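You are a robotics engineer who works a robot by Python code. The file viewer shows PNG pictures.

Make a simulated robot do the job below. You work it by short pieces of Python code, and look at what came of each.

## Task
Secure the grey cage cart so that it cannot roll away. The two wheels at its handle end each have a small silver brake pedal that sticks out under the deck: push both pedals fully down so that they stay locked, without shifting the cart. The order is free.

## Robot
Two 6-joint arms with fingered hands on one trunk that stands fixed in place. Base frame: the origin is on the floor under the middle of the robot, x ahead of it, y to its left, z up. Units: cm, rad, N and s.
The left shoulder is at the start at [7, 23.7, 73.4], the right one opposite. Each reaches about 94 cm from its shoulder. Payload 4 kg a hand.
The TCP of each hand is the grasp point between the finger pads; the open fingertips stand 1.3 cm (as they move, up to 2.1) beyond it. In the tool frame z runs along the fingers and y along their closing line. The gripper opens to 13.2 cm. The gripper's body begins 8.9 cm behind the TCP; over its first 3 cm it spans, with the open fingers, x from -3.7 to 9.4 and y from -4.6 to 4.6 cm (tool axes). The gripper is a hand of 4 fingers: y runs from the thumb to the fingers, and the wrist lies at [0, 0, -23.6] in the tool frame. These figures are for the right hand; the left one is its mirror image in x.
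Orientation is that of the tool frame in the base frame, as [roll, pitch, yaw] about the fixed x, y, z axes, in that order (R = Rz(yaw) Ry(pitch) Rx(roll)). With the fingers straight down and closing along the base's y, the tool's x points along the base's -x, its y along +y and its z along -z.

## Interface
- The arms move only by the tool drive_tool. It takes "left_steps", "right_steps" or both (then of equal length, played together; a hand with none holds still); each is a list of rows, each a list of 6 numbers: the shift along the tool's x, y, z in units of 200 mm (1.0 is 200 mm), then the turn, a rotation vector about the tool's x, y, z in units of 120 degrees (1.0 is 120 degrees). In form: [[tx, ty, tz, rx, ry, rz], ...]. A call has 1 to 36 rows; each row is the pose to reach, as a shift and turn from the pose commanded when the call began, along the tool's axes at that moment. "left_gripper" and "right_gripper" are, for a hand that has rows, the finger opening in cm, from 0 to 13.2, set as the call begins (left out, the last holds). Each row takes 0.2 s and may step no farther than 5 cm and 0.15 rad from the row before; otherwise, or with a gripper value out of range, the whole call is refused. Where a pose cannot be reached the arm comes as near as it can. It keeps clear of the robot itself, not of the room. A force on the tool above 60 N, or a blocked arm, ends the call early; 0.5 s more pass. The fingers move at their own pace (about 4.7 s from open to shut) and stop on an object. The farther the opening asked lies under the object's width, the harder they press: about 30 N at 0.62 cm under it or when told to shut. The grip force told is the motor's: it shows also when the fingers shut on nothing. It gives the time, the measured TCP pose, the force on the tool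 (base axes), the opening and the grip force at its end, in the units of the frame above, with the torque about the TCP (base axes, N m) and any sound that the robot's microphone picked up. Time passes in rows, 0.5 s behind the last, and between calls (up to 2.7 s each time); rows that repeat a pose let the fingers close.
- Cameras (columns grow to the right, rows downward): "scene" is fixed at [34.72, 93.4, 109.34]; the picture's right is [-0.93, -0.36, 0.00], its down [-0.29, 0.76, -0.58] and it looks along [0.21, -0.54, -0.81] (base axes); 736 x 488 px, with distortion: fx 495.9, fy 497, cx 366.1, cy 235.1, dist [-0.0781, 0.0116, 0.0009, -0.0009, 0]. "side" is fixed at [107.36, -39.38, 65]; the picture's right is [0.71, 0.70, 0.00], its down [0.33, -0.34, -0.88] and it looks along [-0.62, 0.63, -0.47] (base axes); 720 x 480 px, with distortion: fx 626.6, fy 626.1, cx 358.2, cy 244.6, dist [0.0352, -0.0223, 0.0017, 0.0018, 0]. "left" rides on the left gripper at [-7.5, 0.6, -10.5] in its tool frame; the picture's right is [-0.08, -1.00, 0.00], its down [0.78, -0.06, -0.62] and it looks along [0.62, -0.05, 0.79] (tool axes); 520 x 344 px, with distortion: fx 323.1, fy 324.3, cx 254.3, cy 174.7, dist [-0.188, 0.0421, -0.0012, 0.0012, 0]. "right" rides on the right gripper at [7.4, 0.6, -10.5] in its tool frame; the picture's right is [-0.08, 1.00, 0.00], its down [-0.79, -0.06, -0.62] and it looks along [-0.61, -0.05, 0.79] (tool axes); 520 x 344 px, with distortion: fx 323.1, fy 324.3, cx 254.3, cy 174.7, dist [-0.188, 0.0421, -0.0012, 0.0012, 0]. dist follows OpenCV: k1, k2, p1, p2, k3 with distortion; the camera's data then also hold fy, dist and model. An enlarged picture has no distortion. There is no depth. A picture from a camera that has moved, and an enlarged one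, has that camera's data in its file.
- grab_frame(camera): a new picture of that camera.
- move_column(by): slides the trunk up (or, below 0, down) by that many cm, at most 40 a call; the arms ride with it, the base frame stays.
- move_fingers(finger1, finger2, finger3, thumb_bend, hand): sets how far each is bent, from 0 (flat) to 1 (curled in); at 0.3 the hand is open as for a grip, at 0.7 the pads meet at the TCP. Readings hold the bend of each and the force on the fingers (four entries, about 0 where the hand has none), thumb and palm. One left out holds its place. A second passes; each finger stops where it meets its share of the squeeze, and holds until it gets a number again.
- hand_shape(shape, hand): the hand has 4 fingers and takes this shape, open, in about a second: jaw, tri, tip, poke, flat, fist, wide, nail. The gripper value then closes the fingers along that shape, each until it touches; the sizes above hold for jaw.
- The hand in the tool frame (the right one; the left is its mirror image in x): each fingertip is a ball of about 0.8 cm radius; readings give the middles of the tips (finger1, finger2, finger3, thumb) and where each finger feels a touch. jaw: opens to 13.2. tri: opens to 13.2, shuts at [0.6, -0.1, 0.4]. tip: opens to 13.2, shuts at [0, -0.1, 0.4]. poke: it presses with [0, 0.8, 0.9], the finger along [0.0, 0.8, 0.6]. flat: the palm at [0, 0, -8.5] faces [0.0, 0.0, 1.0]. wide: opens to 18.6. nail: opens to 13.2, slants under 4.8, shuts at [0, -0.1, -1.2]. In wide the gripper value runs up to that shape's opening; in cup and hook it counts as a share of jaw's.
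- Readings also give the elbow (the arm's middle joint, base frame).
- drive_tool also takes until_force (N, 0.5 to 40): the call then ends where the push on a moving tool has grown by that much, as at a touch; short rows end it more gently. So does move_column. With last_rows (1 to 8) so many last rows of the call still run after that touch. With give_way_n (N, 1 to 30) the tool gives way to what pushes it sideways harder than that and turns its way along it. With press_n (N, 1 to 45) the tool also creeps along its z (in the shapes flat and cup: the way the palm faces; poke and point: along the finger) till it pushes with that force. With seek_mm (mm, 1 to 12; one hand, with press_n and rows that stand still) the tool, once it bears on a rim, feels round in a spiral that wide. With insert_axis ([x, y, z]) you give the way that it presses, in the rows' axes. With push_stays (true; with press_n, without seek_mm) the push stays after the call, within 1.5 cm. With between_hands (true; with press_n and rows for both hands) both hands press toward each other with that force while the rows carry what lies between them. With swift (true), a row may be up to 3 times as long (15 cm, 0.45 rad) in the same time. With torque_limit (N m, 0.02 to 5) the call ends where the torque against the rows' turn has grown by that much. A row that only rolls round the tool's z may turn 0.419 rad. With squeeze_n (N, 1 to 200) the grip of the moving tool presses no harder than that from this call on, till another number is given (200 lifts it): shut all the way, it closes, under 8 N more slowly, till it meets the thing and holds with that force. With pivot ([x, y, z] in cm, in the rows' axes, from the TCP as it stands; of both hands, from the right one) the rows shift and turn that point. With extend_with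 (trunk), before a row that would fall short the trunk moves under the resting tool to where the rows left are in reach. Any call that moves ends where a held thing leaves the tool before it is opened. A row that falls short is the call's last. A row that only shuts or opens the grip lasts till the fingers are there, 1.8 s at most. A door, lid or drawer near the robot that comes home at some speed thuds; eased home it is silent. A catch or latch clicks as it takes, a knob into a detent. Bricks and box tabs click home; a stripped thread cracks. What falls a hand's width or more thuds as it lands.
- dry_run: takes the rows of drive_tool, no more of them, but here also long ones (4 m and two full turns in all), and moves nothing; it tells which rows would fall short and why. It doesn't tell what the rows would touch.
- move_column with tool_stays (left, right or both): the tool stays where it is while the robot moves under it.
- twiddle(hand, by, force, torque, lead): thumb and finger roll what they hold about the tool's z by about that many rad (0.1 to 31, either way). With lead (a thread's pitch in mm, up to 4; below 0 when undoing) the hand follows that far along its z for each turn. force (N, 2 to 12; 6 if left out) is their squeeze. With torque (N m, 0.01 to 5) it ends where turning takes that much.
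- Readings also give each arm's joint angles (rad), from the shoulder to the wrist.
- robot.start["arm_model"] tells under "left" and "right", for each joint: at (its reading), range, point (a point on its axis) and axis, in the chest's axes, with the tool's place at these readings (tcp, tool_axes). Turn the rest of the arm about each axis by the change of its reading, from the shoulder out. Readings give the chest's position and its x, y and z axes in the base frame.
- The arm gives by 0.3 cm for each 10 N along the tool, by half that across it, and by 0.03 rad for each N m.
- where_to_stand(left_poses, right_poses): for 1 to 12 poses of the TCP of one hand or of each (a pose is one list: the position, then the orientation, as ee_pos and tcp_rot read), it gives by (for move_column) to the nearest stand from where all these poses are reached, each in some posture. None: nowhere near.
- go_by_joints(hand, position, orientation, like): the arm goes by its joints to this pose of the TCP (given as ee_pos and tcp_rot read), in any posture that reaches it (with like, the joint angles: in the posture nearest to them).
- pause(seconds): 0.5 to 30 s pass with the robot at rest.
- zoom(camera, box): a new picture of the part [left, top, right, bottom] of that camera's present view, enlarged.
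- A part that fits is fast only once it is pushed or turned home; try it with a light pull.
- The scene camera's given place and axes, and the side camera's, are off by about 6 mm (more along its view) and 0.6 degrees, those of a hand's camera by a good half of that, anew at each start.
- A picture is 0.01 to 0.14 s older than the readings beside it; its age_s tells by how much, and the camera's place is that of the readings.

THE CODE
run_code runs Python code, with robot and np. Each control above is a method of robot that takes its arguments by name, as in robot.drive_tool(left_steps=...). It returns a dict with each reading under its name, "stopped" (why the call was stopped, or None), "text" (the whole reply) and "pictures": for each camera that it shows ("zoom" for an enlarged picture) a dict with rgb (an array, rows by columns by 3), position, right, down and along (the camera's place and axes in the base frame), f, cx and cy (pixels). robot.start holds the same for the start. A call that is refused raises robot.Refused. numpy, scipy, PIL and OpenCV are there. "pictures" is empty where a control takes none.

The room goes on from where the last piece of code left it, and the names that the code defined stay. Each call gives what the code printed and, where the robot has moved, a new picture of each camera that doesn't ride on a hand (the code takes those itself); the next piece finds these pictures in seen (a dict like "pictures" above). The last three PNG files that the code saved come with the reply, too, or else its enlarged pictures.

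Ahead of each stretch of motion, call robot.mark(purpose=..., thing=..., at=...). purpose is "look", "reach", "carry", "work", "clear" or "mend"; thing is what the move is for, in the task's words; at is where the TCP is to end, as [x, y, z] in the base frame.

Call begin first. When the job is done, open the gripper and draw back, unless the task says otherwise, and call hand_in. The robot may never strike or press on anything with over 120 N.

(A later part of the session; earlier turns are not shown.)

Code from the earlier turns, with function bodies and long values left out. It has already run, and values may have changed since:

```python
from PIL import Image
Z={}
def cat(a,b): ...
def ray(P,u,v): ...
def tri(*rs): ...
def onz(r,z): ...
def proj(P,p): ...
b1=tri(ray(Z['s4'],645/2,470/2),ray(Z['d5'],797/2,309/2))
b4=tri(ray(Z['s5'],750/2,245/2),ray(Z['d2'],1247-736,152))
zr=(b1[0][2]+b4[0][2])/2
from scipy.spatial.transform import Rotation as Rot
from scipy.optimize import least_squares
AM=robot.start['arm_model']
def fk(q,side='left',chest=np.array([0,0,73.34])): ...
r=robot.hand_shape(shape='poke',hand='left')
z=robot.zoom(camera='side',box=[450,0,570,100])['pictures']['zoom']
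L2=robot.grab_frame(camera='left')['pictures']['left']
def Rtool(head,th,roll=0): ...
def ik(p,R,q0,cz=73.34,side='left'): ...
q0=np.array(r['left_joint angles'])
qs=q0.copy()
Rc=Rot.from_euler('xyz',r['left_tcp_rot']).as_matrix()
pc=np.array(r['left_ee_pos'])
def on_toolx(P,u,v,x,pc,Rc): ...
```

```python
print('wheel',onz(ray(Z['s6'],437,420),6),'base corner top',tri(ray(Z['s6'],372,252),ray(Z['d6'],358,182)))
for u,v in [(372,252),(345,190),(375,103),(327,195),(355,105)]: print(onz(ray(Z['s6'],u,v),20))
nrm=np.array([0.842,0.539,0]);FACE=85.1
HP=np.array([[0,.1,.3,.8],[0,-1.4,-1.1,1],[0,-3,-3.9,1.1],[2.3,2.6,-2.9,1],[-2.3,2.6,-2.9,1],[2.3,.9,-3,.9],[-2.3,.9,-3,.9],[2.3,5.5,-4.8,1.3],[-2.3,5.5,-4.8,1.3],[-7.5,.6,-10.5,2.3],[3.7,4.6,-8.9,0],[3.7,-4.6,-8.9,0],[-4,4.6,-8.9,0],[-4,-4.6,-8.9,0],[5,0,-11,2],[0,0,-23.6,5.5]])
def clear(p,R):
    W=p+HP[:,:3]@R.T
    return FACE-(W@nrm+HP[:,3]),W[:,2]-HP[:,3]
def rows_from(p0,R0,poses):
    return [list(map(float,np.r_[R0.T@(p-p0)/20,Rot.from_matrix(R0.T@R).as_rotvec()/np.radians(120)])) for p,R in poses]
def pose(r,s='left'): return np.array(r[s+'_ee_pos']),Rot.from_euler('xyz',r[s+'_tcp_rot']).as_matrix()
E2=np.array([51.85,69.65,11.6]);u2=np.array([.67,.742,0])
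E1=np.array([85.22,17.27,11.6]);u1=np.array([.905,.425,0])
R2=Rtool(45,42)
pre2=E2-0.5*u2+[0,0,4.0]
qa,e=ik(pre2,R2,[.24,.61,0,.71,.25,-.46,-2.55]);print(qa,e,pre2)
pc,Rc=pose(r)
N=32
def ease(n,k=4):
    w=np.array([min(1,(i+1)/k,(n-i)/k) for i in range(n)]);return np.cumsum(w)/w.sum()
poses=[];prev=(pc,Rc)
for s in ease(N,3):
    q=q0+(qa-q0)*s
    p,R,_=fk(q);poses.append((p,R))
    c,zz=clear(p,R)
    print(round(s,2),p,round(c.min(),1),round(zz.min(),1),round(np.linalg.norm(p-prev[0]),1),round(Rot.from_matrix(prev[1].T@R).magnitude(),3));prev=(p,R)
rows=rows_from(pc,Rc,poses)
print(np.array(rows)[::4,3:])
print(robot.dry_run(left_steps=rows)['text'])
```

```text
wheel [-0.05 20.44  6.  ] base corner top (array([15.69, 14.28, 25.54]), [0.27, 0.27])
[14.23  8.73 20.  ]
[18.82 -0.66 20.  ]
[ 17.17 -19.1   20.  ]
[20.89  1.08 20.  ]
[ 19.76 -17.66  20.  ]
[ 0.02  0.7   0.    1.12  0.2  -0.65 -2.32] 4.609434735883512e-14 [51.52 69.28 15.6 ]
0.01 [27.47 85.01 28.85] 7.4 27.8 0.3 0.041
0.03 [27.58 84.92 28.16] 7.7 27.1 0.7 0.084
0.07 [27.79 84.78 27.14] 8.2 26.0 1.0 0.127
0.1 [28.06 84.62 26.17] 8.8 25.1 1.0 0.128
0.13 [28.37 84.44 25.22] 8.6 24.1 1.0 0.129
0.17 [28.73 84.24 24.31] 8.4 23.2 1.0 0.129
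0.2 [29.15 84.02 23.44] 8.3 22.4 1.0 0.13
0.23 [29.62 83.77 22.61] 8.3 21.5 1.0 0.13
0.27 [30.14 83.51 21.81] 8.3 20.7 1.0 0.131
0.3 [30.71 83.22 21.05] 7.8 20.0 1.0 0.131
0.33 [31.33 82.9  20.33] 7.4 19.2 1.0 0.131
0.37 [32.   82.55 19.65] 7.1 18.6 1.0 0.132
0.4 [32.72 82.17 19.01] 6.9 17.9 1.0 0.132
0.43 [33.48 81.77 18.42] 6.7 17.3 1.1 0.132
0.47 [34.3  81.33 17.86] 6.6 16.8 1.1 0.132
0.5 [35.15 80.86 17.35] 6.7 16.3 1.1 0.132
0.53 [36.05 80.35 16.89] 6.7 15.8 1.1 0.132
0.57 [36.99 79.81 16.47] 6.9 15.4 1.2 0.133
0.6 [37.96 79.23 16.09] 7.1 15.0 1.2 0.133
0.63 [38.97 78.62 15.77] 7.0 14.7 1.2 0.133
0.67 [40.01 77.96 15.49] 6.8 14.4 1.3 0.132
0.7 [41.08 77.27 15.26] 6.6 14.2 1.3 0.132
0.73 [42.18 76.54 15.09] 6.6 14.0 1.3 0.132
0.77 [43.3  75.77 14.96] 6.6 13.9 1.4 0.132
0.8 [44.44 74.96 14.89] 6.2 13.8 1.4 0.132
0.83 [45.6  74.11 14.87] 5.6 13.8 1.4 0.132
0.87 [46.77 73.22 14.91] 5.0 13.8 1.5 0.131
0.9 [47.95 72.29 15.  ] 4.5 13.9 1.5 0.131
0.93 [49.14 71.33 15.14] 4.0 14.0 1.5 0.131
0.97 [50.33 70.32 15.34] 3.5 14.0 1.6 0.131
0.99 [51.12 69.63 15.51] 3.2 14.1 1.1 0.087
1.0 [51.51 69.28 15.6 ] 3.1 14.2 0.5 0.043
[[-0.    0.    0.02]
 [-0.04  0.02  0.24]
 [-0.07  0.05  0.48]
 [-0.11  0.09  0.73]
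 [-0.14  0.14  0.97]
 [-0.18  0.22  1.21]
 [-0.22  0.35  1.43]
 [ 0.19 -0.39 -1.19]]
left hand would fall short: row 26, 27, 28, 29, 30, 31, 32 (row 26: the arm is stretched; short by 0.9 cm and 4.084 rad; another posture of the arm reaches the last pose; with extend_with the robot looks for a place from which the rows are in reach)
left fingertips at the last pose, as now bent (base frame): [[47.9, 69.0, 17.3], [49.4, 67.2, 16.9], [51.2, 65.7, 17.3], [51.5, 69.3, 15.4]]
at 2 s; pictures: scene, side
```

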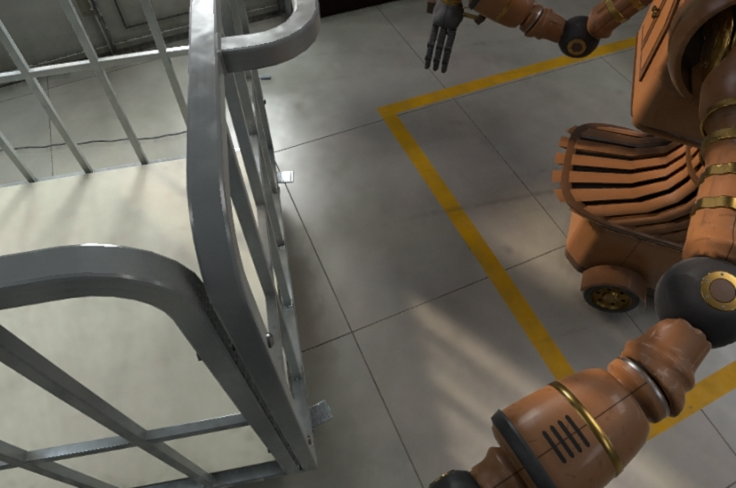

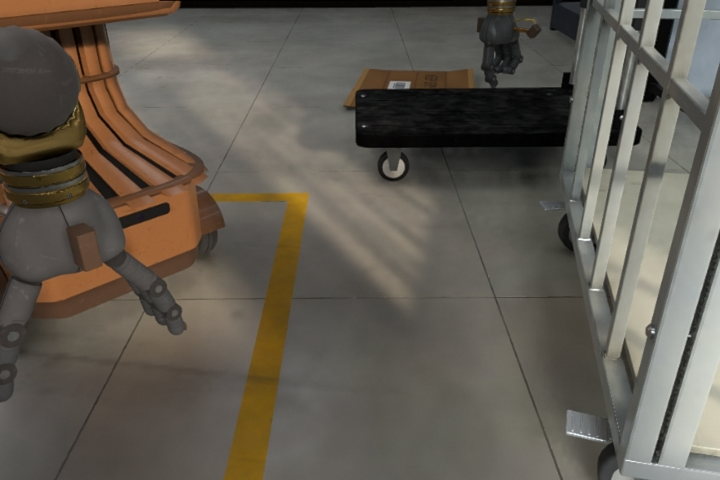

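```python
def rows_from(p0,R0,poses):
    out=[];last=np.zeros(3)
    for p,R in poses:
        v=Rot.from_matrix(R0.T@R).as_rotvec();a=np.linalg.norm(v)
        if a>1e-6:
            w=v-2*np.pi*v/a
            if np.linalg.norm(w-last)<np.linalg.norm(v-last): v=w
        last=v
        out.append(list(map(float,np.r_[R0.T@(p-p0)/20,v/np.radians(120)])))
    return out
N=31
poses=[];prev=(pc,Rc)
for s in ease(N,3):
    _,R,_=fk(q0+(qa-q0)*s);p=pc+(pre2-pc)*s**1.3
    poses.append((p,R))
    c,zz=clear(p,R)
    print(round(s,2),p,round(c.min(),1),round(zz.min(),1),round(Rot.from_matrix(prev[1].T@R).magnitude(),3));prev=(p,R)
rows=rows_from(pc,Rc,poses)
print(np.linalg.norm(np.diff(np.array(rows)[:,3:],axis=0),axis=1).max()*np.radians(120))
print(robot.dry_run(left_steps=rows)['text'])
```

```text
0.01 [27.59 85.11 29.08] 7.2 28.0 0.042
0.03 [27.82 84.96 28.95] 7.5 27.9 0.087
0.07 [28.26 84.67 28.7 ] 8.0 27.6 0.132
0.1 [28.78 84.33 28.41] 8.4 27.3 0.132
0.14 [29.35 83.95 28.09] 8.0 27.0 0.133
0.17 [29.96 83.54 27.74] 7.8 26.7 0.134
0.21 [30.61 83.11 27.38] 7.6 26.3 0.134
0.24 [31.3  82.66 26.99] 7.6 25.9 0.135
0.28 [32.02 82.18 26.59] 7.4 25.5 0.135
0.31 [32.76 81.69 26.17] 6.9 25.1 0.136
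0.34 [33.53 81.18 25.73] 6.5 24.6 0.136
0.38 [34.32 80.66 25.29] 6.2 24.2 0.136
0.41 [35.14 80.12 24.83] 6.0 23.7 0.137
0.45 [35.98 79.56 24.36] 6.0 23.3 0.137
0.48 [36.83 79.   23.87] 6.0 22.8 0.137
0.52 [37.7  78.42 23.38] 6.1 22.3 0.137
0.55 [38.6  77.83 22.88] 6.3 21.8 0.137
0.59 [39.5  77.23 22.37] 6.5 21.3 0.137
0.62 [40.43 76.62 21.85] 6.7 20.8 0.137
0.66 [41.37 75.99 21.32] 6.6 20.2 0.137
0.69 [42.32 75.36 20.78] 6.5 19.7 0.137
0.72 [43.29 74.72 20.23] 6.5 19.1 0.137
0.76 [44.28 74.07 19.68] 6.6 18.6 0.137
0.79 [45.27 73.41 19.12] 6.4 18.0 0.136
0.83 [46.28 72.74 18.55] 5.8 17.4 0.136
0.86 [47.3  72.07 17.97] 5.2 16.9 0.136
0.9 [48.34 71.38 17.39] 4.7 16.3 0.136
0.93 [49.39 70.69 16.8 ] 4.1 15.6 0.136
0.97 [50.44 69.99 16.2 ] 3.6 14.9 0.135
0.99 [51.16 69.52 15.8 ] 3.3 14.4 0.09
1.0 [51.52 69.28 15.6 ] 3.1 14.2 0.045
0.15690962883316842
every row is in reach
left fingertips at the last pose, as now bent (base frame): [[47.9, 69.0, 17.3], [49.4, 67.2, 16.9], [51.2, 65.7, 17.3], [51.5, 69.3, 15.4]]
at 2 s; pictures: scene, side
```

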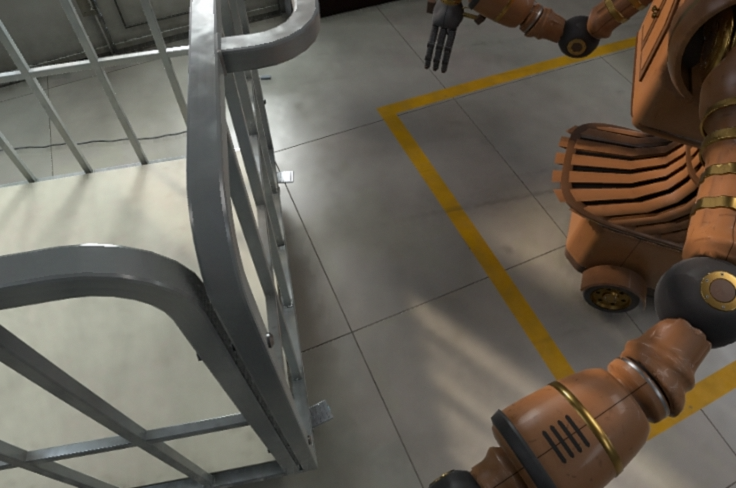

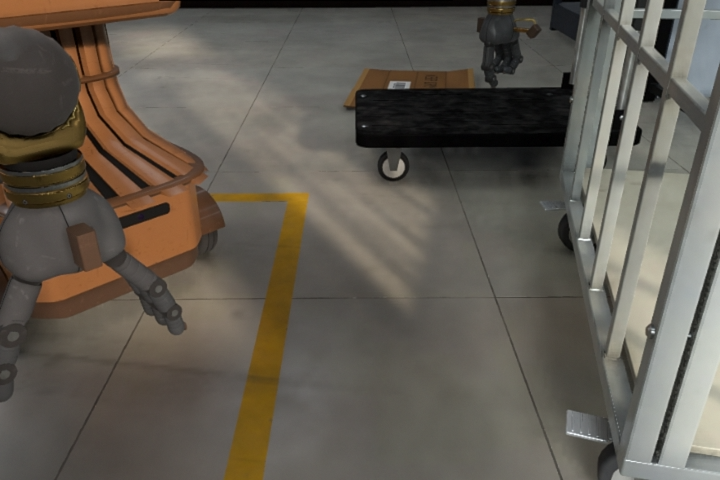

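```python
poses=[(pc+(pre2-pc)*s**1.3,fk(q0+(qa-q0)*s)[1]) for s in ease(33,3)]
rows=rows_from(pc,Rc,poses)
robot.mark(purpose='reach',thing='left brake pedal of the cage cart',at=[float(x) for x in pre2])
r=robot.drive_tool(left_steps=rows)
def show(r): print('\n'.join(l for l in r['text'].split('\n') if not l.startswith('right_')))
show(r)
La=robot.grab_frame(camera='left')['pictures']['left']
Z['la']=robot.zoom(camera='left',box=[180,30,420,190])['pictures']['zoom']
Z['s7']=robot.zoom(camera='scene',box=[280,375,370,445])['pictures']['zoom']
Z['d7']=robot.zoom(camera='side',box=[500,150,600,230])['pictures']['zoom']
Image.fromarray(cat(La['rgb'],Z['la']['rgb'])).save('a.png')
Image.fromarray(cat(Z['s7']['rgb'],Z['d7']['rgb'])).save('b.png')
```

```text
t: 8.7
left_ee_pos: [51.58, 69.13, 15.63]
left_tcp_rot: [-2.413, 0.006, -0.78]
left_contact_force: [0.2, -0.4, 0.5]
left_moment: [0.01, 0.02, -0.03]
left_opening: 0.0
left_finger_force: 0.1
left_shape: poke
left_bend: [0.81, 0.8, 0.81, 0.35]
left_finger forces: [0.0, 0.1, 0.0, 0.0, 0.1, 0.0]
left_fingertips: [[-2.34, 1.11, -3.28], [0.02, 1.11, -3.32], [2.32, 1.14, -3.32], [0.04, 0.02, 0.38]]
left_joint angles: [0.019, 0.7, 0.0, 1.131, 0.201, -0.667, -2.318]
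left_elbow: [10.59, 46.73, 45.93]
left joints allow a turn about the tool's z of: [0.698, -5.236]
trunk travel left (down, up): [-21.6, 72.4]
chest position: [-0.08, -0.06, 73.34]
chest axes: [[1.0, -0.0001, -0.0003], [0.0001, 1.0, -0.0001], [0.0003, 0.0001, 1.0]]
at 9 s; pictures: scene, side, a.png, b.png
```

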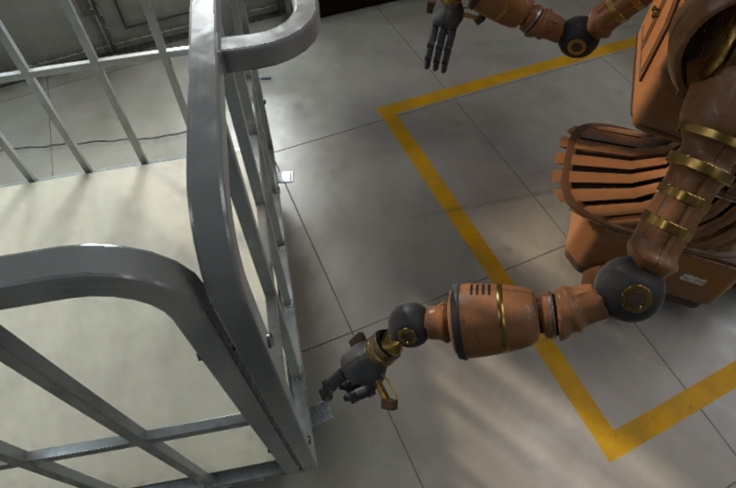

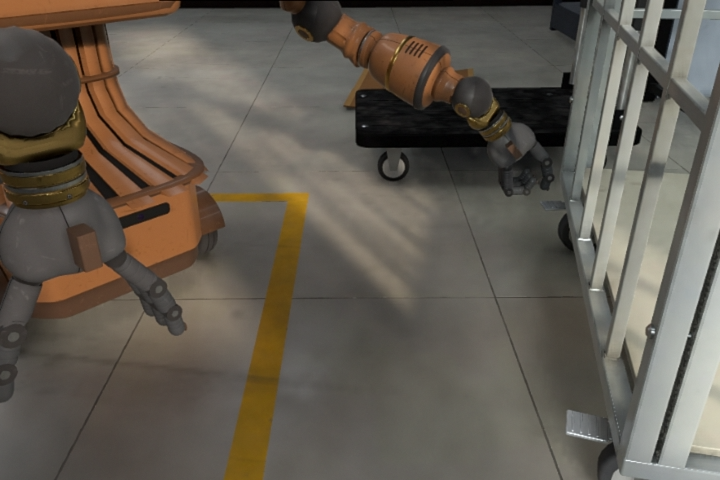

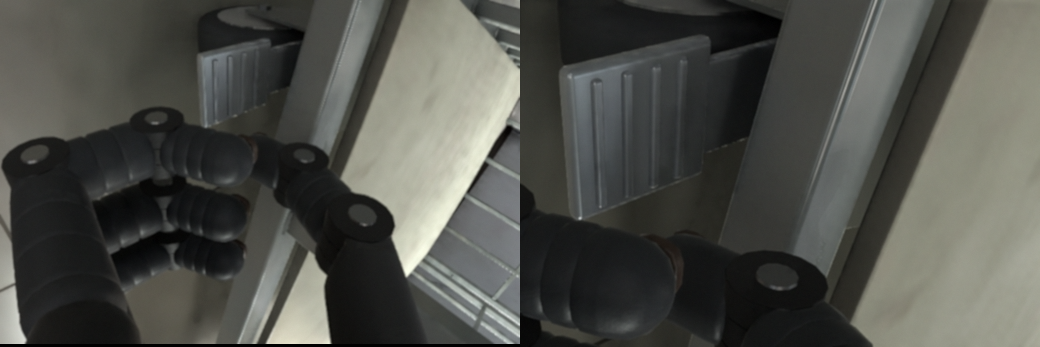

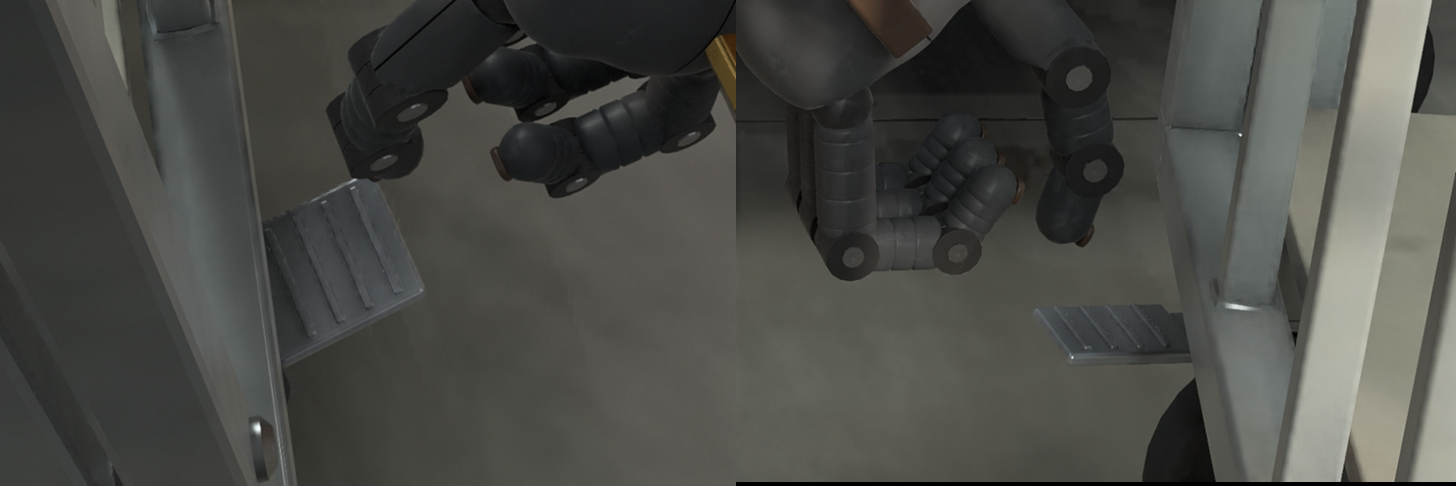

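```python
pa,Ra=pose(r)
def sh(rr,d): return rr[0]+d,rr[1]
xt=Ra[:,0]
for nm,a,b,c,w in [('j2',(387,162),(359,171),(306,156),.92),('j1',(412,112),(342,78),(362,214),1.0)]:
    p,e=tri(sh(ray(Z['s7'],*a),xt*w),sh(ray(Z['d7'],*b),-xt*w))
    print(nm,Ra.T@(p-pa),e,'handcam',on_toolx(La,*c,-w,pa,Ra))
for nm,a,b,c,w in [('DIP',(574,184),(221,252),(155,118),3.2),('PIP',(688,139),(117,257),(34,154),3.3)]:
    p,e=tri(sh(ray(Z['s7'],*a),xt*w),sh(ray(Z['d7'],*b),-xt*w))
    print(nm,Ra.T@(p-pa),e,'handcam',on_toolx(La,*c,-w,pa,Ra))
tip=pa+Ra@np.array(r['left_fingertips'][3]);print('tip',tip,proj(Z['d7'],tip),proj(Z['s7'],tip))
print(Z['la']['rgb'].shape)
# pedal by PnP in hand camera
obj=np.array([[.65,1.63,0],[.65,-1.63,0],[1.55,1.63,0],[1.55,-1.63,0],[2.45,1.63,0],[2.45,-1.63,0],[3.35,1.63,0],[3.35,-1.63,0],[0.05,1.88,-.2],[0.05,-1.88,-.2]])
pix=np.array([[597,82],[602,205],[628,75],[630,196],[656,67],[655,187],[683,61],[678,179],[565,70],[579,218]],float)-[520,0]
def f(x):
    Rz=Rot.from_euler('z',x[3]).as_matrix()
    return np.concatenate([proj(Z['la'],x[:3]+Rz@o)-p for o,p in zip(obj,pix)])
s=least_squares(f,np.r_[E2,.83]);print(s.x,np.degrees(s.x[3]),s.fun)
print(tri(ray(Z['la'],597-520,82),ray(Z['d2'],247,153)),tri(ray(Z['la'],602-520,205),ray(Z['d2'],298,217)))
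print(tri(ray(Z['la'],597-520,82),ray(Z['s2'],457,313)),tri(ray(Z['la'],602-520,205),ray(Z['s2'],393,167)))
```

```text
j2 [ 0.66 -2.   -1.47] [0.31, 0.31] handcam [-0.92 -1.83 -0.64]
j1 [ 0.63 -3.44 -4.53] [0.24, 0.24] handcam [-1.   -3.17 -3.63]
DIP [ 0.78  2.71 -3.27] [0.16, 0.16] handcam [-3.2  3.  -2.6]
PIP [ 0.75  5.32 -5.43] [0.18, 0.18] handcam [-3.3   5.45 -4.71]
tip [51.77 69.27 15.33] [316.18 228.41] [387.76 180.08]
(347, 520, 3)
[51.57 70.37 10.93  0.83] 47.582071116218465 [-0.5  -0.53 -0.98  1.5  -0.55 -1.28 -1.86  0.19  0.49 -0.56 -1.22 -0.55
  0.81 -1.4   0.08 -1.79  3.93  3.1  -0.91  0.93]
(array([50.8 , 72.01, 11.18]), [0.17, 0.17]) (array([53.21, 69.9 , 11.14]), [0.19, 0.19])
(array([50.64, 71.48, 11.59]), [0.45, 0.45]) (array([53.17, 69.31, 11.29]), [0.53, 0.53])
at 9 s; pictures: none, as the robot has not moved
```

```python
E2=np.array([51.5,70.2,11.2])
TIP=np.array([0,0.02,0.38])
c2=E2+1.35*u2
def tcp_for(xy,z,R): return np.array([xy[0],xy[1],z])-R@TIP
pcmd,Rcmd=poses[-1]
tgt=tcp_for(c2,13.2,R2)
ps=[pcmd+(tgt-pcmd)*np.array([a,a,b]) for a,b in [(.25,.15),(.55,.35),(.8,.55),(.95,.78),(1,1)]]
ps+=[tcp_for(c2,z,R2) for z in np.arange(12.9,10.1,-.25)]
poses=[(p,R2) for p in ps]
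robot.mark(purpose='work',thing='left brake pedal of the cage cart',at=[float(x) for x in ps[-1]])
r=robot.drive_tool(left_steps=rows_from(pcmd,Rcmd,poses),until_force=25)
show(r);print(ps[-1])
def look2():
    global La
    La=robot.grab_frame(camera='left')['pictures']['left']
    Z['la']=robot.zoom(camera='left',box=[180,30,420,190])['pictures']['zoom']
    Z['s8']=robot.zoom(camera='scene',box=[280,375,370,445])['pictures']['zoom']
    Z['d8']=robot.zoom(camera='side',box=[500,170,600,250])['pictures']['zoom']
    Image.fromarray(cat(La['rgb'],Z['la']['rgb'])).save('a.png')
    Image.fromarray(cat(Z['s8']['rgb'],Z['d8']['rgb'])).save('b.png')
look2()
```

```text
t: 12.6
left_ee_pos: [52.12, 71.12, 11.95]
left_tcp_rot: [-2.394, 0.004, -0.787]
left_contact_force: [-7.5, -1.7, 22.3]
left_moment: [0.11, -0.04, 0.04]
left_opening: 0.0
left_finger_force: 0.1
left_shape: poke
left_bend: [0.81, 0.8, 0.81, 0.34]
left_finger forces: [0.0, 0.1, 0.0, 0.0, 22.8, 0.1]
left_fingertips: [[-2.34, 1.11, -3.28], [0.02, 1.11, -3.32], [2.32, 1.14, -3.32], [0.04, 0.02, 0.38]]
left_touch: [-, -, -, [0.11, 0.26, 1.38]]
left_joint angles: [0.161, 0.634, 0.0, 0.838, 0.188, -0.483, -2.433]
left_elbow: [14.67, 45.07, 45.3]
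left joints allow a turn about the tool's z of: [0.524, -5.411]
trunk travel left (down, up): [-21.6, 72.4]
chest position: [-0.14, -0.2, 73.37]
chest axes: [[1.0, -0.0001, 0.0017], [0.0001, 1.0, 0.0027], [-0.0017, -0.0027, 1.0]]
[52.24 71.03 10.45]
at 13 s; pictures: scene, side, a.png, b.png
```

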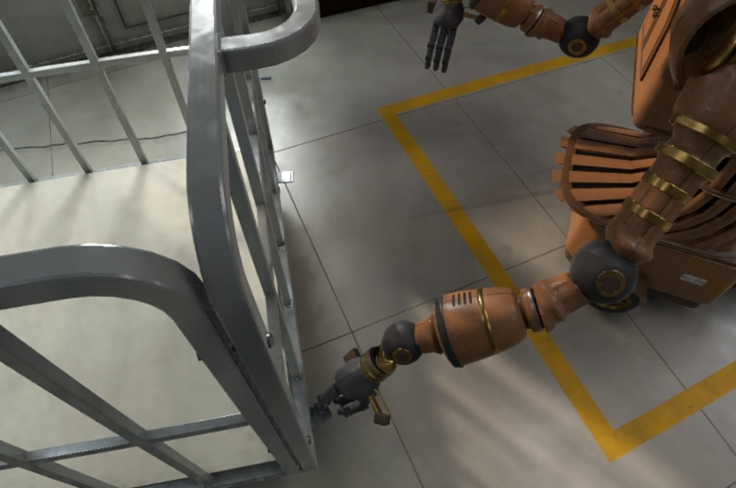

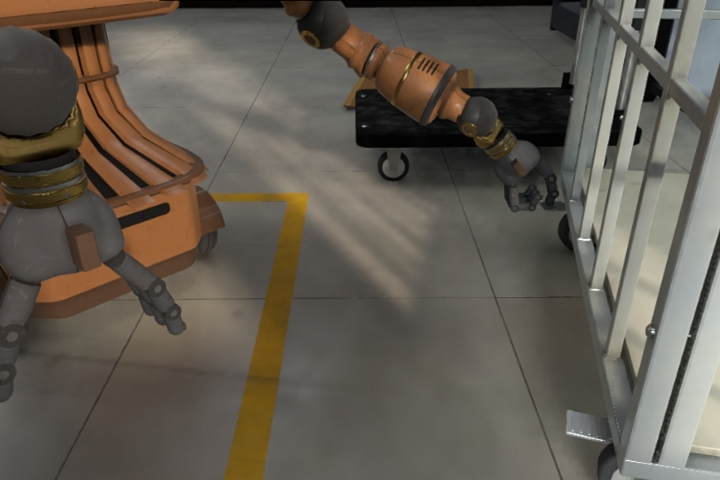

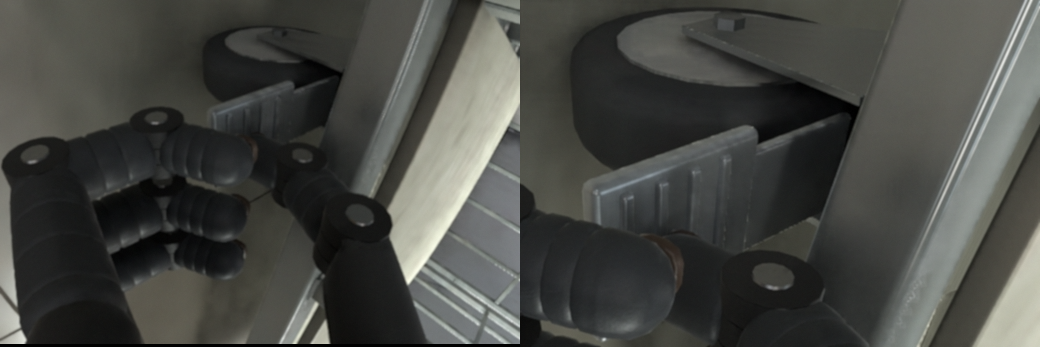

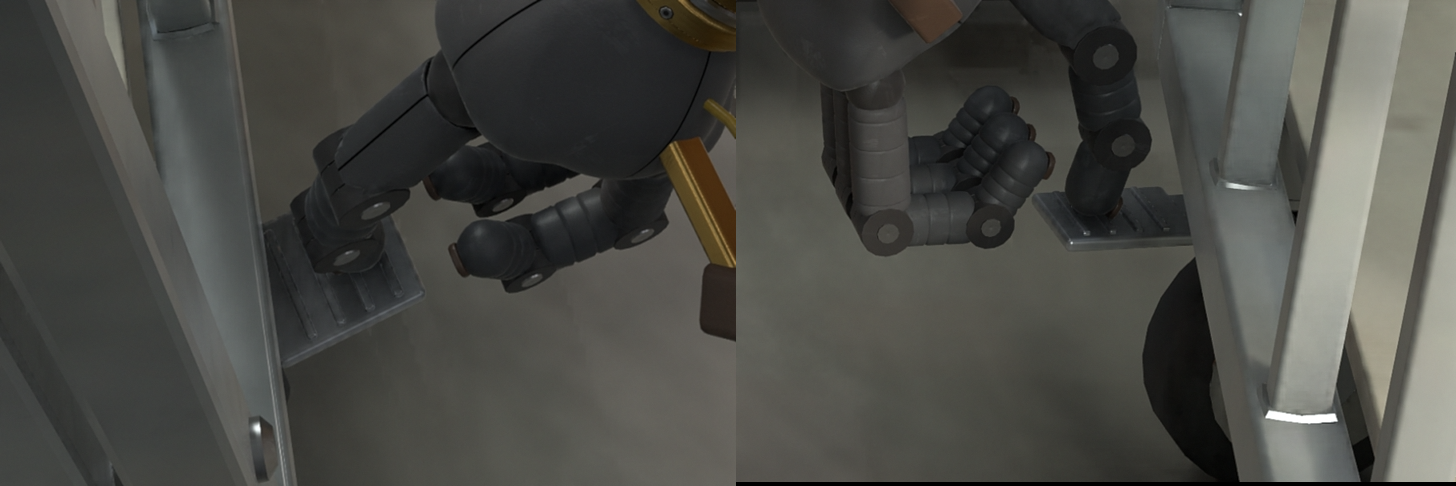

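```python
print(r['stopped'])
pcmd,Rcmd=poses[-1]
ps=[pcmd+np.array([-.3*min(1,d/1.0),-.08*min(1,d/1.0),-d]) for d in np.arange(.25,3.01,.25)]
poses=[(p,R2) for p in ps]
robot.mark(purpose='work',thing='left brake pedal of the cage cart',at=[float(x) for x in ps[-1]])
r=robot.drive_tool(left_steps=rows_from(pcmd,Rcmd,poses),until_force=27)
show(r);print(ps[-1],r['stopped'])
look2()
```

```text
None
t: 15.3
left_ee_pos: [52.06, 70.99, 8.53]
left_tcp_rot: [-2.399, 0.006, -0.781]
left_contact_force: [-7.7, -3.4, 22.3]
left_moment: [0.11, 0.1, 0.06]
left_opening: 0.0
left_finger_force: 0.1
left_shape: poke
left_bend: [0.81, 0.8, 0.81, 0.35]
left_finger forces: [0.0, 0.1, 0.0, 0.1, 23.0, 0.0]
left_fingertips: [[-2.34, 1.11, -3.28], [0.02, 1.11, -3.32], [2.32, 1.14, -3.32], [-0.04, 0.12, 0.16]]
left_touch: [-, -, -, [-0.46, 0.43, 1.27]]
left_joint angles: [0.265, 0.579, 0.0, 0.611, 0.164, -0.349, -2.494]
left_elbow: [18.13, 43.5, 45.32]
left joints allow a turn about the tool's z of: [0.349, -5.585]
trunk travel left (down, up): [-21.6, 72.4]
chest position: [-0.14, -0.2, 73.37]
chest axes: [[1.0, -0.0001, 0.0017], [0.0001, 1.0, 0.0027], [-0.0017, -0.0027, 1.0]]
heard: click
[51.94 70.95  7.45] None
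at 15 s; pictures: scene, side, a.png, b.png
```

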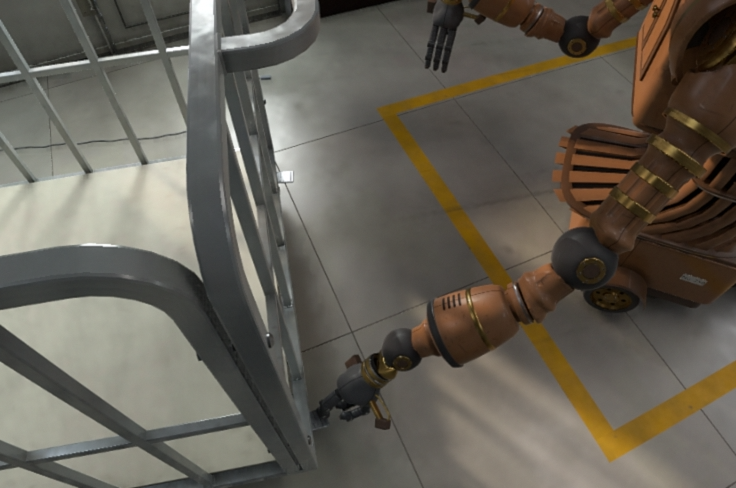

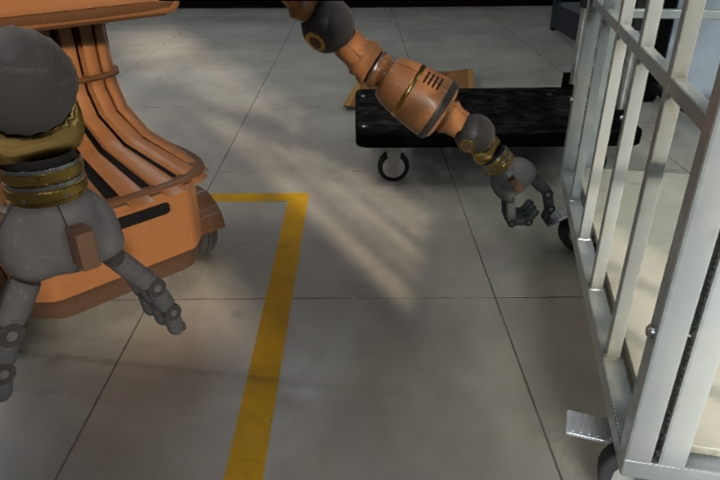

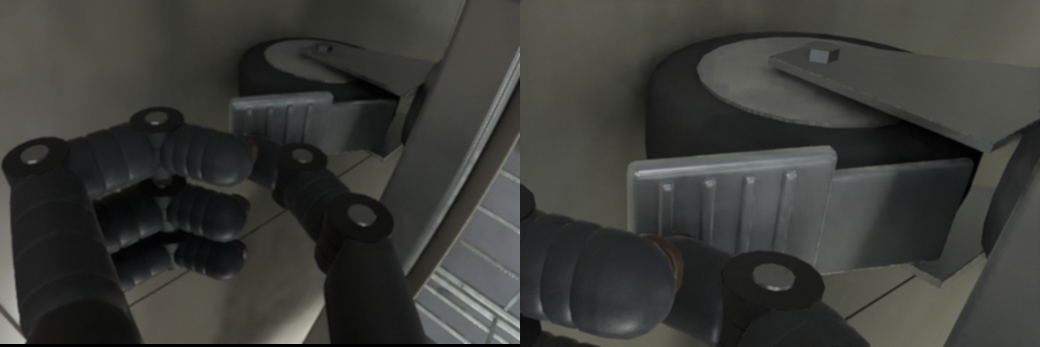

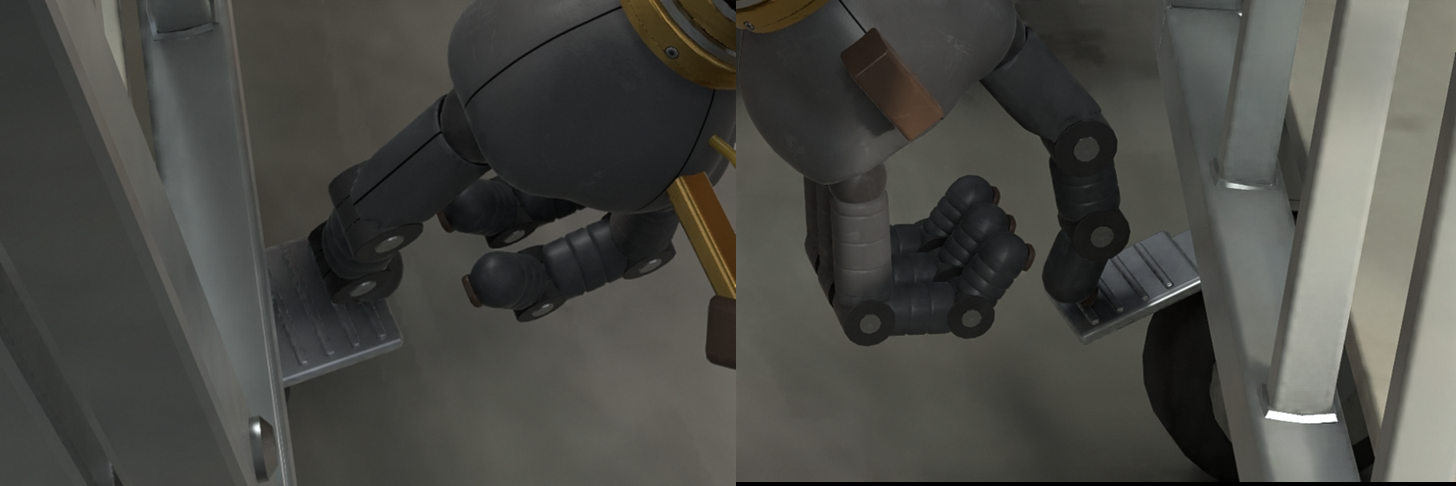

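```python
A=tri(ray(Z['s8'],384,335),ray(Z['d8'],1069-736,273))
print(tri(ray(Z['s8'],305,362),ray(Z['d8'],1142-736,243)))
d_before=Z['d8'];s_before=Z['s8']
pcmd,Rcmd=poses[-1]
ps=[pcmd+d*np.array([.1,.15,-1]) for d in (.2,.4,.6,.75)]
poses=[(p,R2) for p in ps]
robot.mark(purpose='work',thing='left brake pedal of the cage cart',at=[float(x) for x in ps[-1]])
r=robot.drive_tool(left_steps=rows_from(pcmd,Rcmd,poses),until_force=18)
show(r);print(ps[-1],r['stopped'])
look2()
```

```text
(array([53.29, 73.51,  9.47]), [0.34, 0.34])
t: 16.8
left_ee_pos: [52.25, 71.04, 8.72]
left_tcp_rot: [-2.4, 0.011, -0.784]
left_contact_force: [-9.1, -8.1, 15.7]
left_moment: [-0.04, 0.14, 0.07]
left_opening: 0.0
left_finger_force: 0.2
left_shape: poke
left_bend: [0.81, 0.8, 0.81, 0.34]
left_finger forces: [0.0, 0.1, 0.0, 0.1, 20.4, 0.1]
left_fingertips: [[-2.34, 1.11, -3.28], [0.02, 1.11, -3.32], [2.32, 1.14, -3.32], [-0.02, 0.43, 0.17]]
left_touch: [-, -, -, [-0.37, 0.68, 1.3]]
left_joint angles: [0.267, 0.583, 0.0, 0.618, 0.159, -0.361, -2.494]
left_elbow: [18.22, 43.54, 45.4]
left joints allow a turn about the tool's z of: [0.524, -5.411]
trunk travel left (down, up): [-21.6, 72.4]
chest position: [-0.02, -0.15, 73.27]
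chest axes: [[1.0, -0.0001, 0.0012], [0.0001, 1.0, 0.0018], [-0.0012, -0.0018, 1.0]]
stopped in row 4 (left hand): the force on the tool changed by as much as was asked; the commanded pose now lies on the row's line, as far along as the tool got
[52.01 71.06  6.7 ] stopped in row 4 (left hand): the force on the tool changed by as much as was asked; the commanded pose now lies on the row's line, as far along as the tool got
at 17 s; pictures: scene, side, a.png, b.png
```

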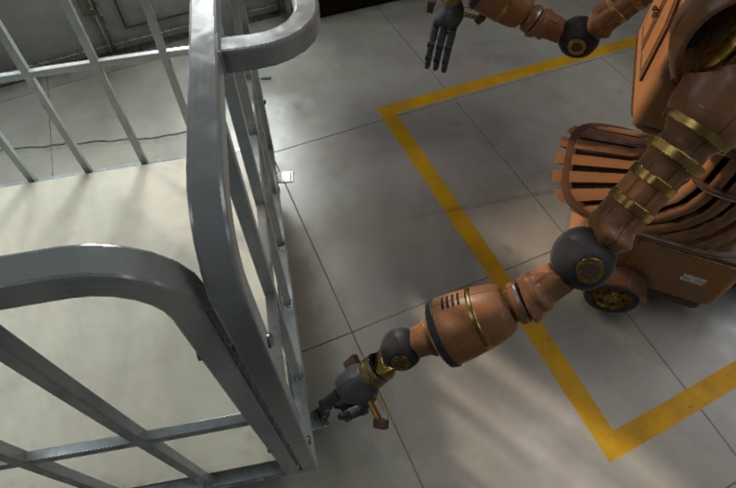

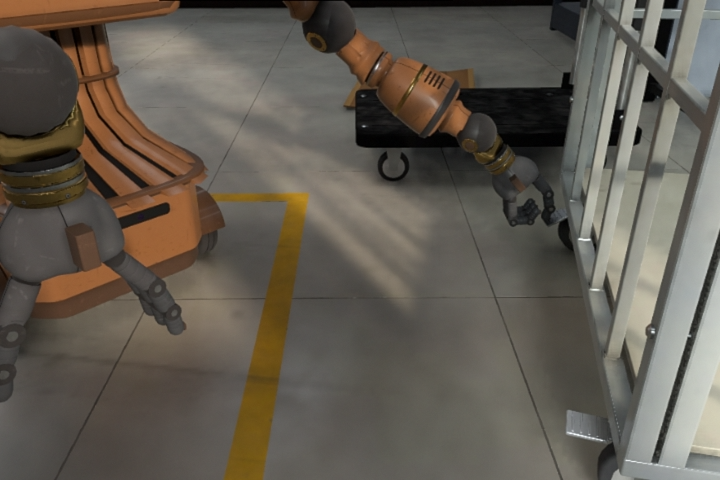

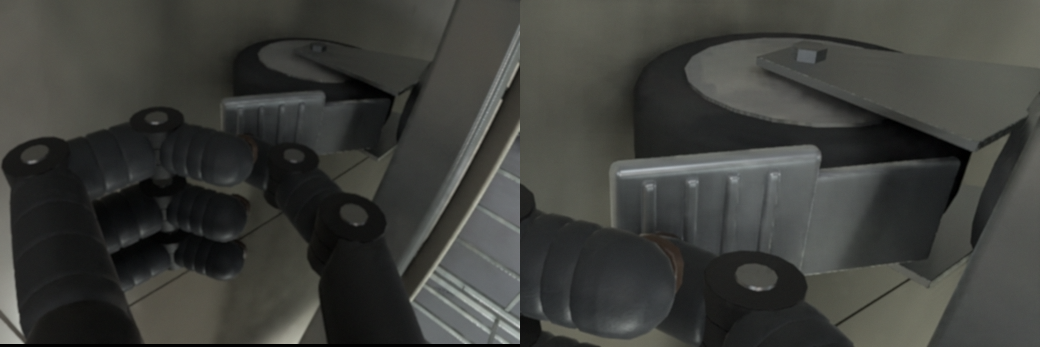

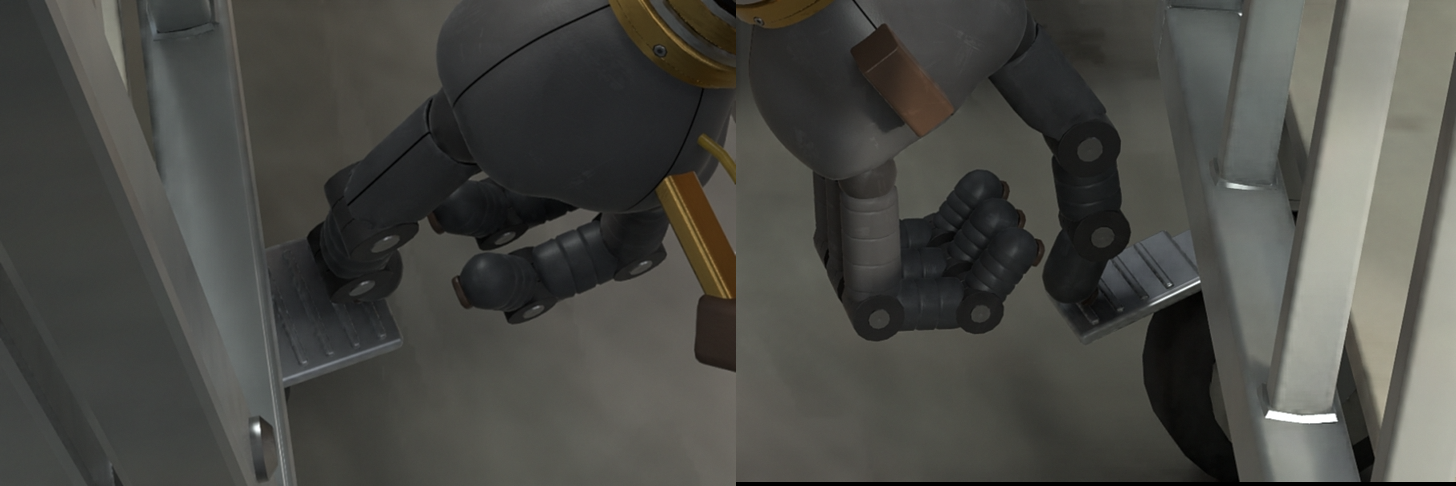

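```python
E1=np.array([85.22,17.27,11.6])+[-.3,.5,-.4]
for head in (8,12,16):
    for th in (43,45,48):
        R=Rtool(head,th)
        q,e=ik(tcp_for(E1+1.6*u1,6.6,R),R,[.9,0,0,.6,0,-.6,-2.6],cz=52.3);print(head,th,q,round(e,2),clear(tcp_for(E1+1.6*u1,12,R),R)[0].min())
R1=Rtool(12,45)
pre1=E1-0.7*u1+[0,0,4.5]
hi1=pre1+[0,0,21]
pc,Rc=pose(r)
pcmd=np.array([52.0,71.0,7.9]);Rcmd=R2
from scipy.spatial.transform import Slerp
sl=Slerp([0,1],Rot.from_matrix([R2,R1]))
B=[pcmd,pcmd+np.array([-8,-8,14.]),hi1-10*nrm+np.array([-6,10,0.]),hi1]
poses=[];prev=pcmd
for s in ease(28,6):
    p=(1-s)**3*B[0]+3*s*(1-s)**2*B[1]+3*s*s*(1-s)*B[2]+s**3*B[3]
    s=min(s,1);R=sl(3*s*s-2*s**3).as_matrix()
    poses.append((p,R));c,zz=clear(p,R)
    print(p,round(c.min(),1),round(np.linalg.norm(p-prev),1),ik(p,R,[.3,.5,0,.8,0,-.6,-2.6])[0]);prev=p
rows=rows_from(pcmd,Rcmd,poses)
print(robot.dry_run(left_steps=rows)['text'],hi1+R1@np.array(r['left_fingertips'][3]))
```

```text
8 43 [ 0.93 -0.11  0.    0.46 -0.33 -0.67 -2.76] 0.0 1.407088551980138
8 45 [ 0.89 -0.11  0.    0.52 -0.35 -0.65 -2.75] 0.0 1.4721519677417092
8 48 [ 0.84 -0.12  0.    0.57 -0.39 -0.62 -2.73] 0.0 1.5696342508267662
12 43 [ 0.96 -0.13  0.    0.39 -0.44 -0.66 -2.61] 0.0 1.4063056357988728
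12 45 [ 0.92 -0.13  0.    0.46 -0.46 -0.66 -2.6 ] 0.0 1.4732908904582729
12 48 [ 0.87 -0.13  0.    0.52 -0.51 -0.63 -2.57] 0.0 1.5736525988130978
16 43 [ 1.07 -0.14  0.    0.18 -0.58 -0.61 -2.39] 0.01 1.4056556657849484
16 45 [ 0.97 -0.14  0.    0.35 -0.58 -0.65 -2.43] 0.0 1.4742364139148236
16 48 [ 0.91 -0.15  0.    0.44 -0.63 -0.63 -2.41] 0.0 1.5769885953846625
[51.83 70.82  8.2 ] 2.0 0.4 [ 0.25  0.58  0.    0.63  0.19 -0.36 -2.51]
[51.53 70.43  8.81] 2.5 0.8 [ 0.2   0.59  0.    0.72  0.18 -0.4  -2.46]
[51.14 69.78  9.73] 3.1 1.2 [ 0.14  0.61  0.    0.83  0.16 -0.46 -2.41]
[50.78 68.77 10.95] 4.0 1.6 [ 0.07  0.63  0.    0.96  0.15 -0.52 -2.35]
[50.53 67.31 12.47] 5.0 2.1 [ 0.    0.64  0.    1.09  0.14 -0.59 -2.3 ]
[50.54 65.3  14.29] 6.1 2.7 [-0.06  0.66  0.    1.23  0.12 -0.67 -2.26]
[50.85 63.04 16.09] 7.0 2.9 [-0.1   0.67  0.    1.35  0.11 -0.74 -2.23]
[51.45 60.56 17.87] 7.8 3.1 [-0.12  0.67  0.    1.45  0.1  -0.8  -2.23]
[52.31 57.89 19.61] 8.6 3.3 [-0.13  0.65  0.    1.54  0.09 -0.87 -2.24]
[53.41 55.07 21.31] 9.2 3.5 [-0.12  0.62  0.    1.61  0.07 -0.93 -2.27]
[54.72 52.14 22.96] 9.6 3.6 [-0.09  0.58  0.    1.67  0.05 -1.   -2.32]
[56.23 49.12 24.56] 10.0 3.7 [-0.06  0.52  0.    1.72  0.03 -1.05 -2.38]
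[57.91 46.05 26.09] 10.3 3.8 [-0.01  0.45  0.    1.75 -0.   -1.11 -2.45]
[59.74 42.96 27.55] 10.4 3.9 [ 0.04  0.37  0.    1.76 -0.04 -1.15 -2.53]
[61.69 39.9  28.93] 10.4 3.9 [ 0.1   0.28  0.    1.76 -0.08 -1.18 -2.6 ]
[63.75 36.89 30.22] 10.3 3.9 [ 0.15  0.2   0.    1.75 -0.12 -1.21 -2.67]
[65.9  33.97 31.42] 10.1 3.8 [ 0.21  0.12  0.    1.72 -0.17 -1.22 -2.73]
[68.1  31.16 32.52] 9.7 3.7 [ 0.27  0.05  0.    1.67 -0.21 -1.22 -2.79]
[70.34 28.52 33.51] 9.3 3.6 [ 0.34 -0.01  0.    1.62 -0.24 -1.21 -2.82]
[72.6  26.06 34.37] 8.7 3.4 [ 0.4  -0.06  0.    1.55 -0.28 -1.2  -2.85]
[74.85 23.83 35.12] 8.0 3.3 [ 0.46 -0.1   0.    1.46 -0.3  -1.18 -2.86]
[77.07 21.86 35.73] 7.2 3.0 [ 0.53 -0.13  0.    1.37 -0.33 -1.15 -2.86]
[79.24 20.17 36.2 ] 6.3 2.8 [ 0.6  -0.15  0.    1.27 -0.34 -1.12 -2.85]
[80.99 19.02 36.47] 5.5 2.1 [ 0.65 -0.16  0.    1.18 -0.35 -1.08 -2.83]
[82.34 18.27 36.62] 4.7 1.6 [ 0.7  -0.17  0.    1.1  -0.36 -1.05 -2.82]
[83.33 17.82 36.68] 4.1 1.1 [ 0.74 -0.17  0.    1.04 -0.37 -1.03 -2.8 ]
[83.97 17.58 36.7 ] 3.7 0.7 [ 0.76 -0.17  0.    0.99 -0.37 -1.01 -2.79]
[84.29 17.47 36.7 ] 3.5 0.3 [ 0.78 -0.17  0.    0.97 -0.38 -1.   -2.78]
every row is in reach
left fingertips at the last pose, as now bent (base frame): [[81.0, 19.0, 38.1], [81.5, 16.8, 38.1], [82.0, 14.5, 38.0], [84.4, 17.4, 36.1]] [84.1  17.45 36.28]
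at 17 s; pictures: scene, side
```

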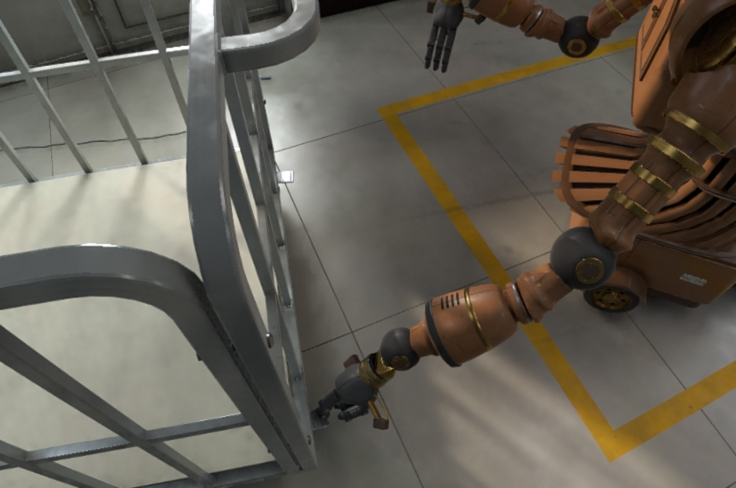

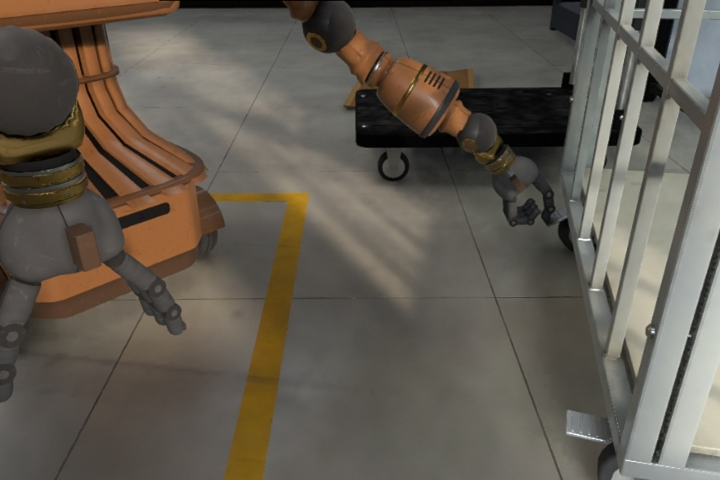

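```python
pcmd=np.array([52.0,71.0,7.7])
rows=rows_from(pcmd,Rcmd,poses)
robot.mark(purpose='reach',thing='right brake pedal of the cage cart',at=[float(x) for x in pre1])
r=robot.drive_tool(left_steps=rows)
show(r);print(hi1)
Z['s9']=robot.zoom(camera='scene',box=[280,375,370,445])['pictures']['zoom']
Z['d9']=robot.zoom(camera='side',box=[500,170,600,250])['pictures']['zoom']
Image.fromarray(cat(Z['s9']['rgb'],Z['d9']['rgb'])).save('b.png')
Lh=robot.grab_frame(camera='left')['pictures']['left']
Image.fromarray(Lh['rgb']).resize((1040,688)).save('a.png')
print(proj(Lh,E1))
```

```text
t: 22.9
left_ee_pos: [84.44, 17.65, 36.75]
left_tcp_rot: [-2.351, 0.01, -1.354]
left_contact_force: [0.2, -0.1, -0.3]
left_moment: [-0.03, 0.04, 0.0]
left_opening: 0.0
left_finger_force: 0.0
left_shape: poke
left_bend: [0.81, 0.8, 0.81, 0.34]
left_finger forces: [0.1, 0.0, 0.1, 0.0, 0.0, 0.0]
left_fingertips: [[-2.34, 1.11, -3.28], [0.02, 1.11, -3.32], [2.32, 1.14, -3.32], [0.04, -0.06, 0.42]]
left_joint angles: [0.785, -0.171, 0.0, 0.949, -0.398, -0.997, -2.77]
left_elbow: [34.05, 17.78, 50.82]
left joints allow a turn about the tool's z of: [0.175, -5.76]
trunk travel left (down, up): [-21.6, 72.4]
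chest position: [0.07, -0.01, 73.42]
chest axes: [[1.0, -0.0001, -0.0004], [0.0001, 1.0, 0.0001], [0.0004, -0.0001, 1.0]]
[84.29 17.47 36.7 ]
[60.69 34.77]
at 23 s; pictures: scene, side, b.png, a.png
```

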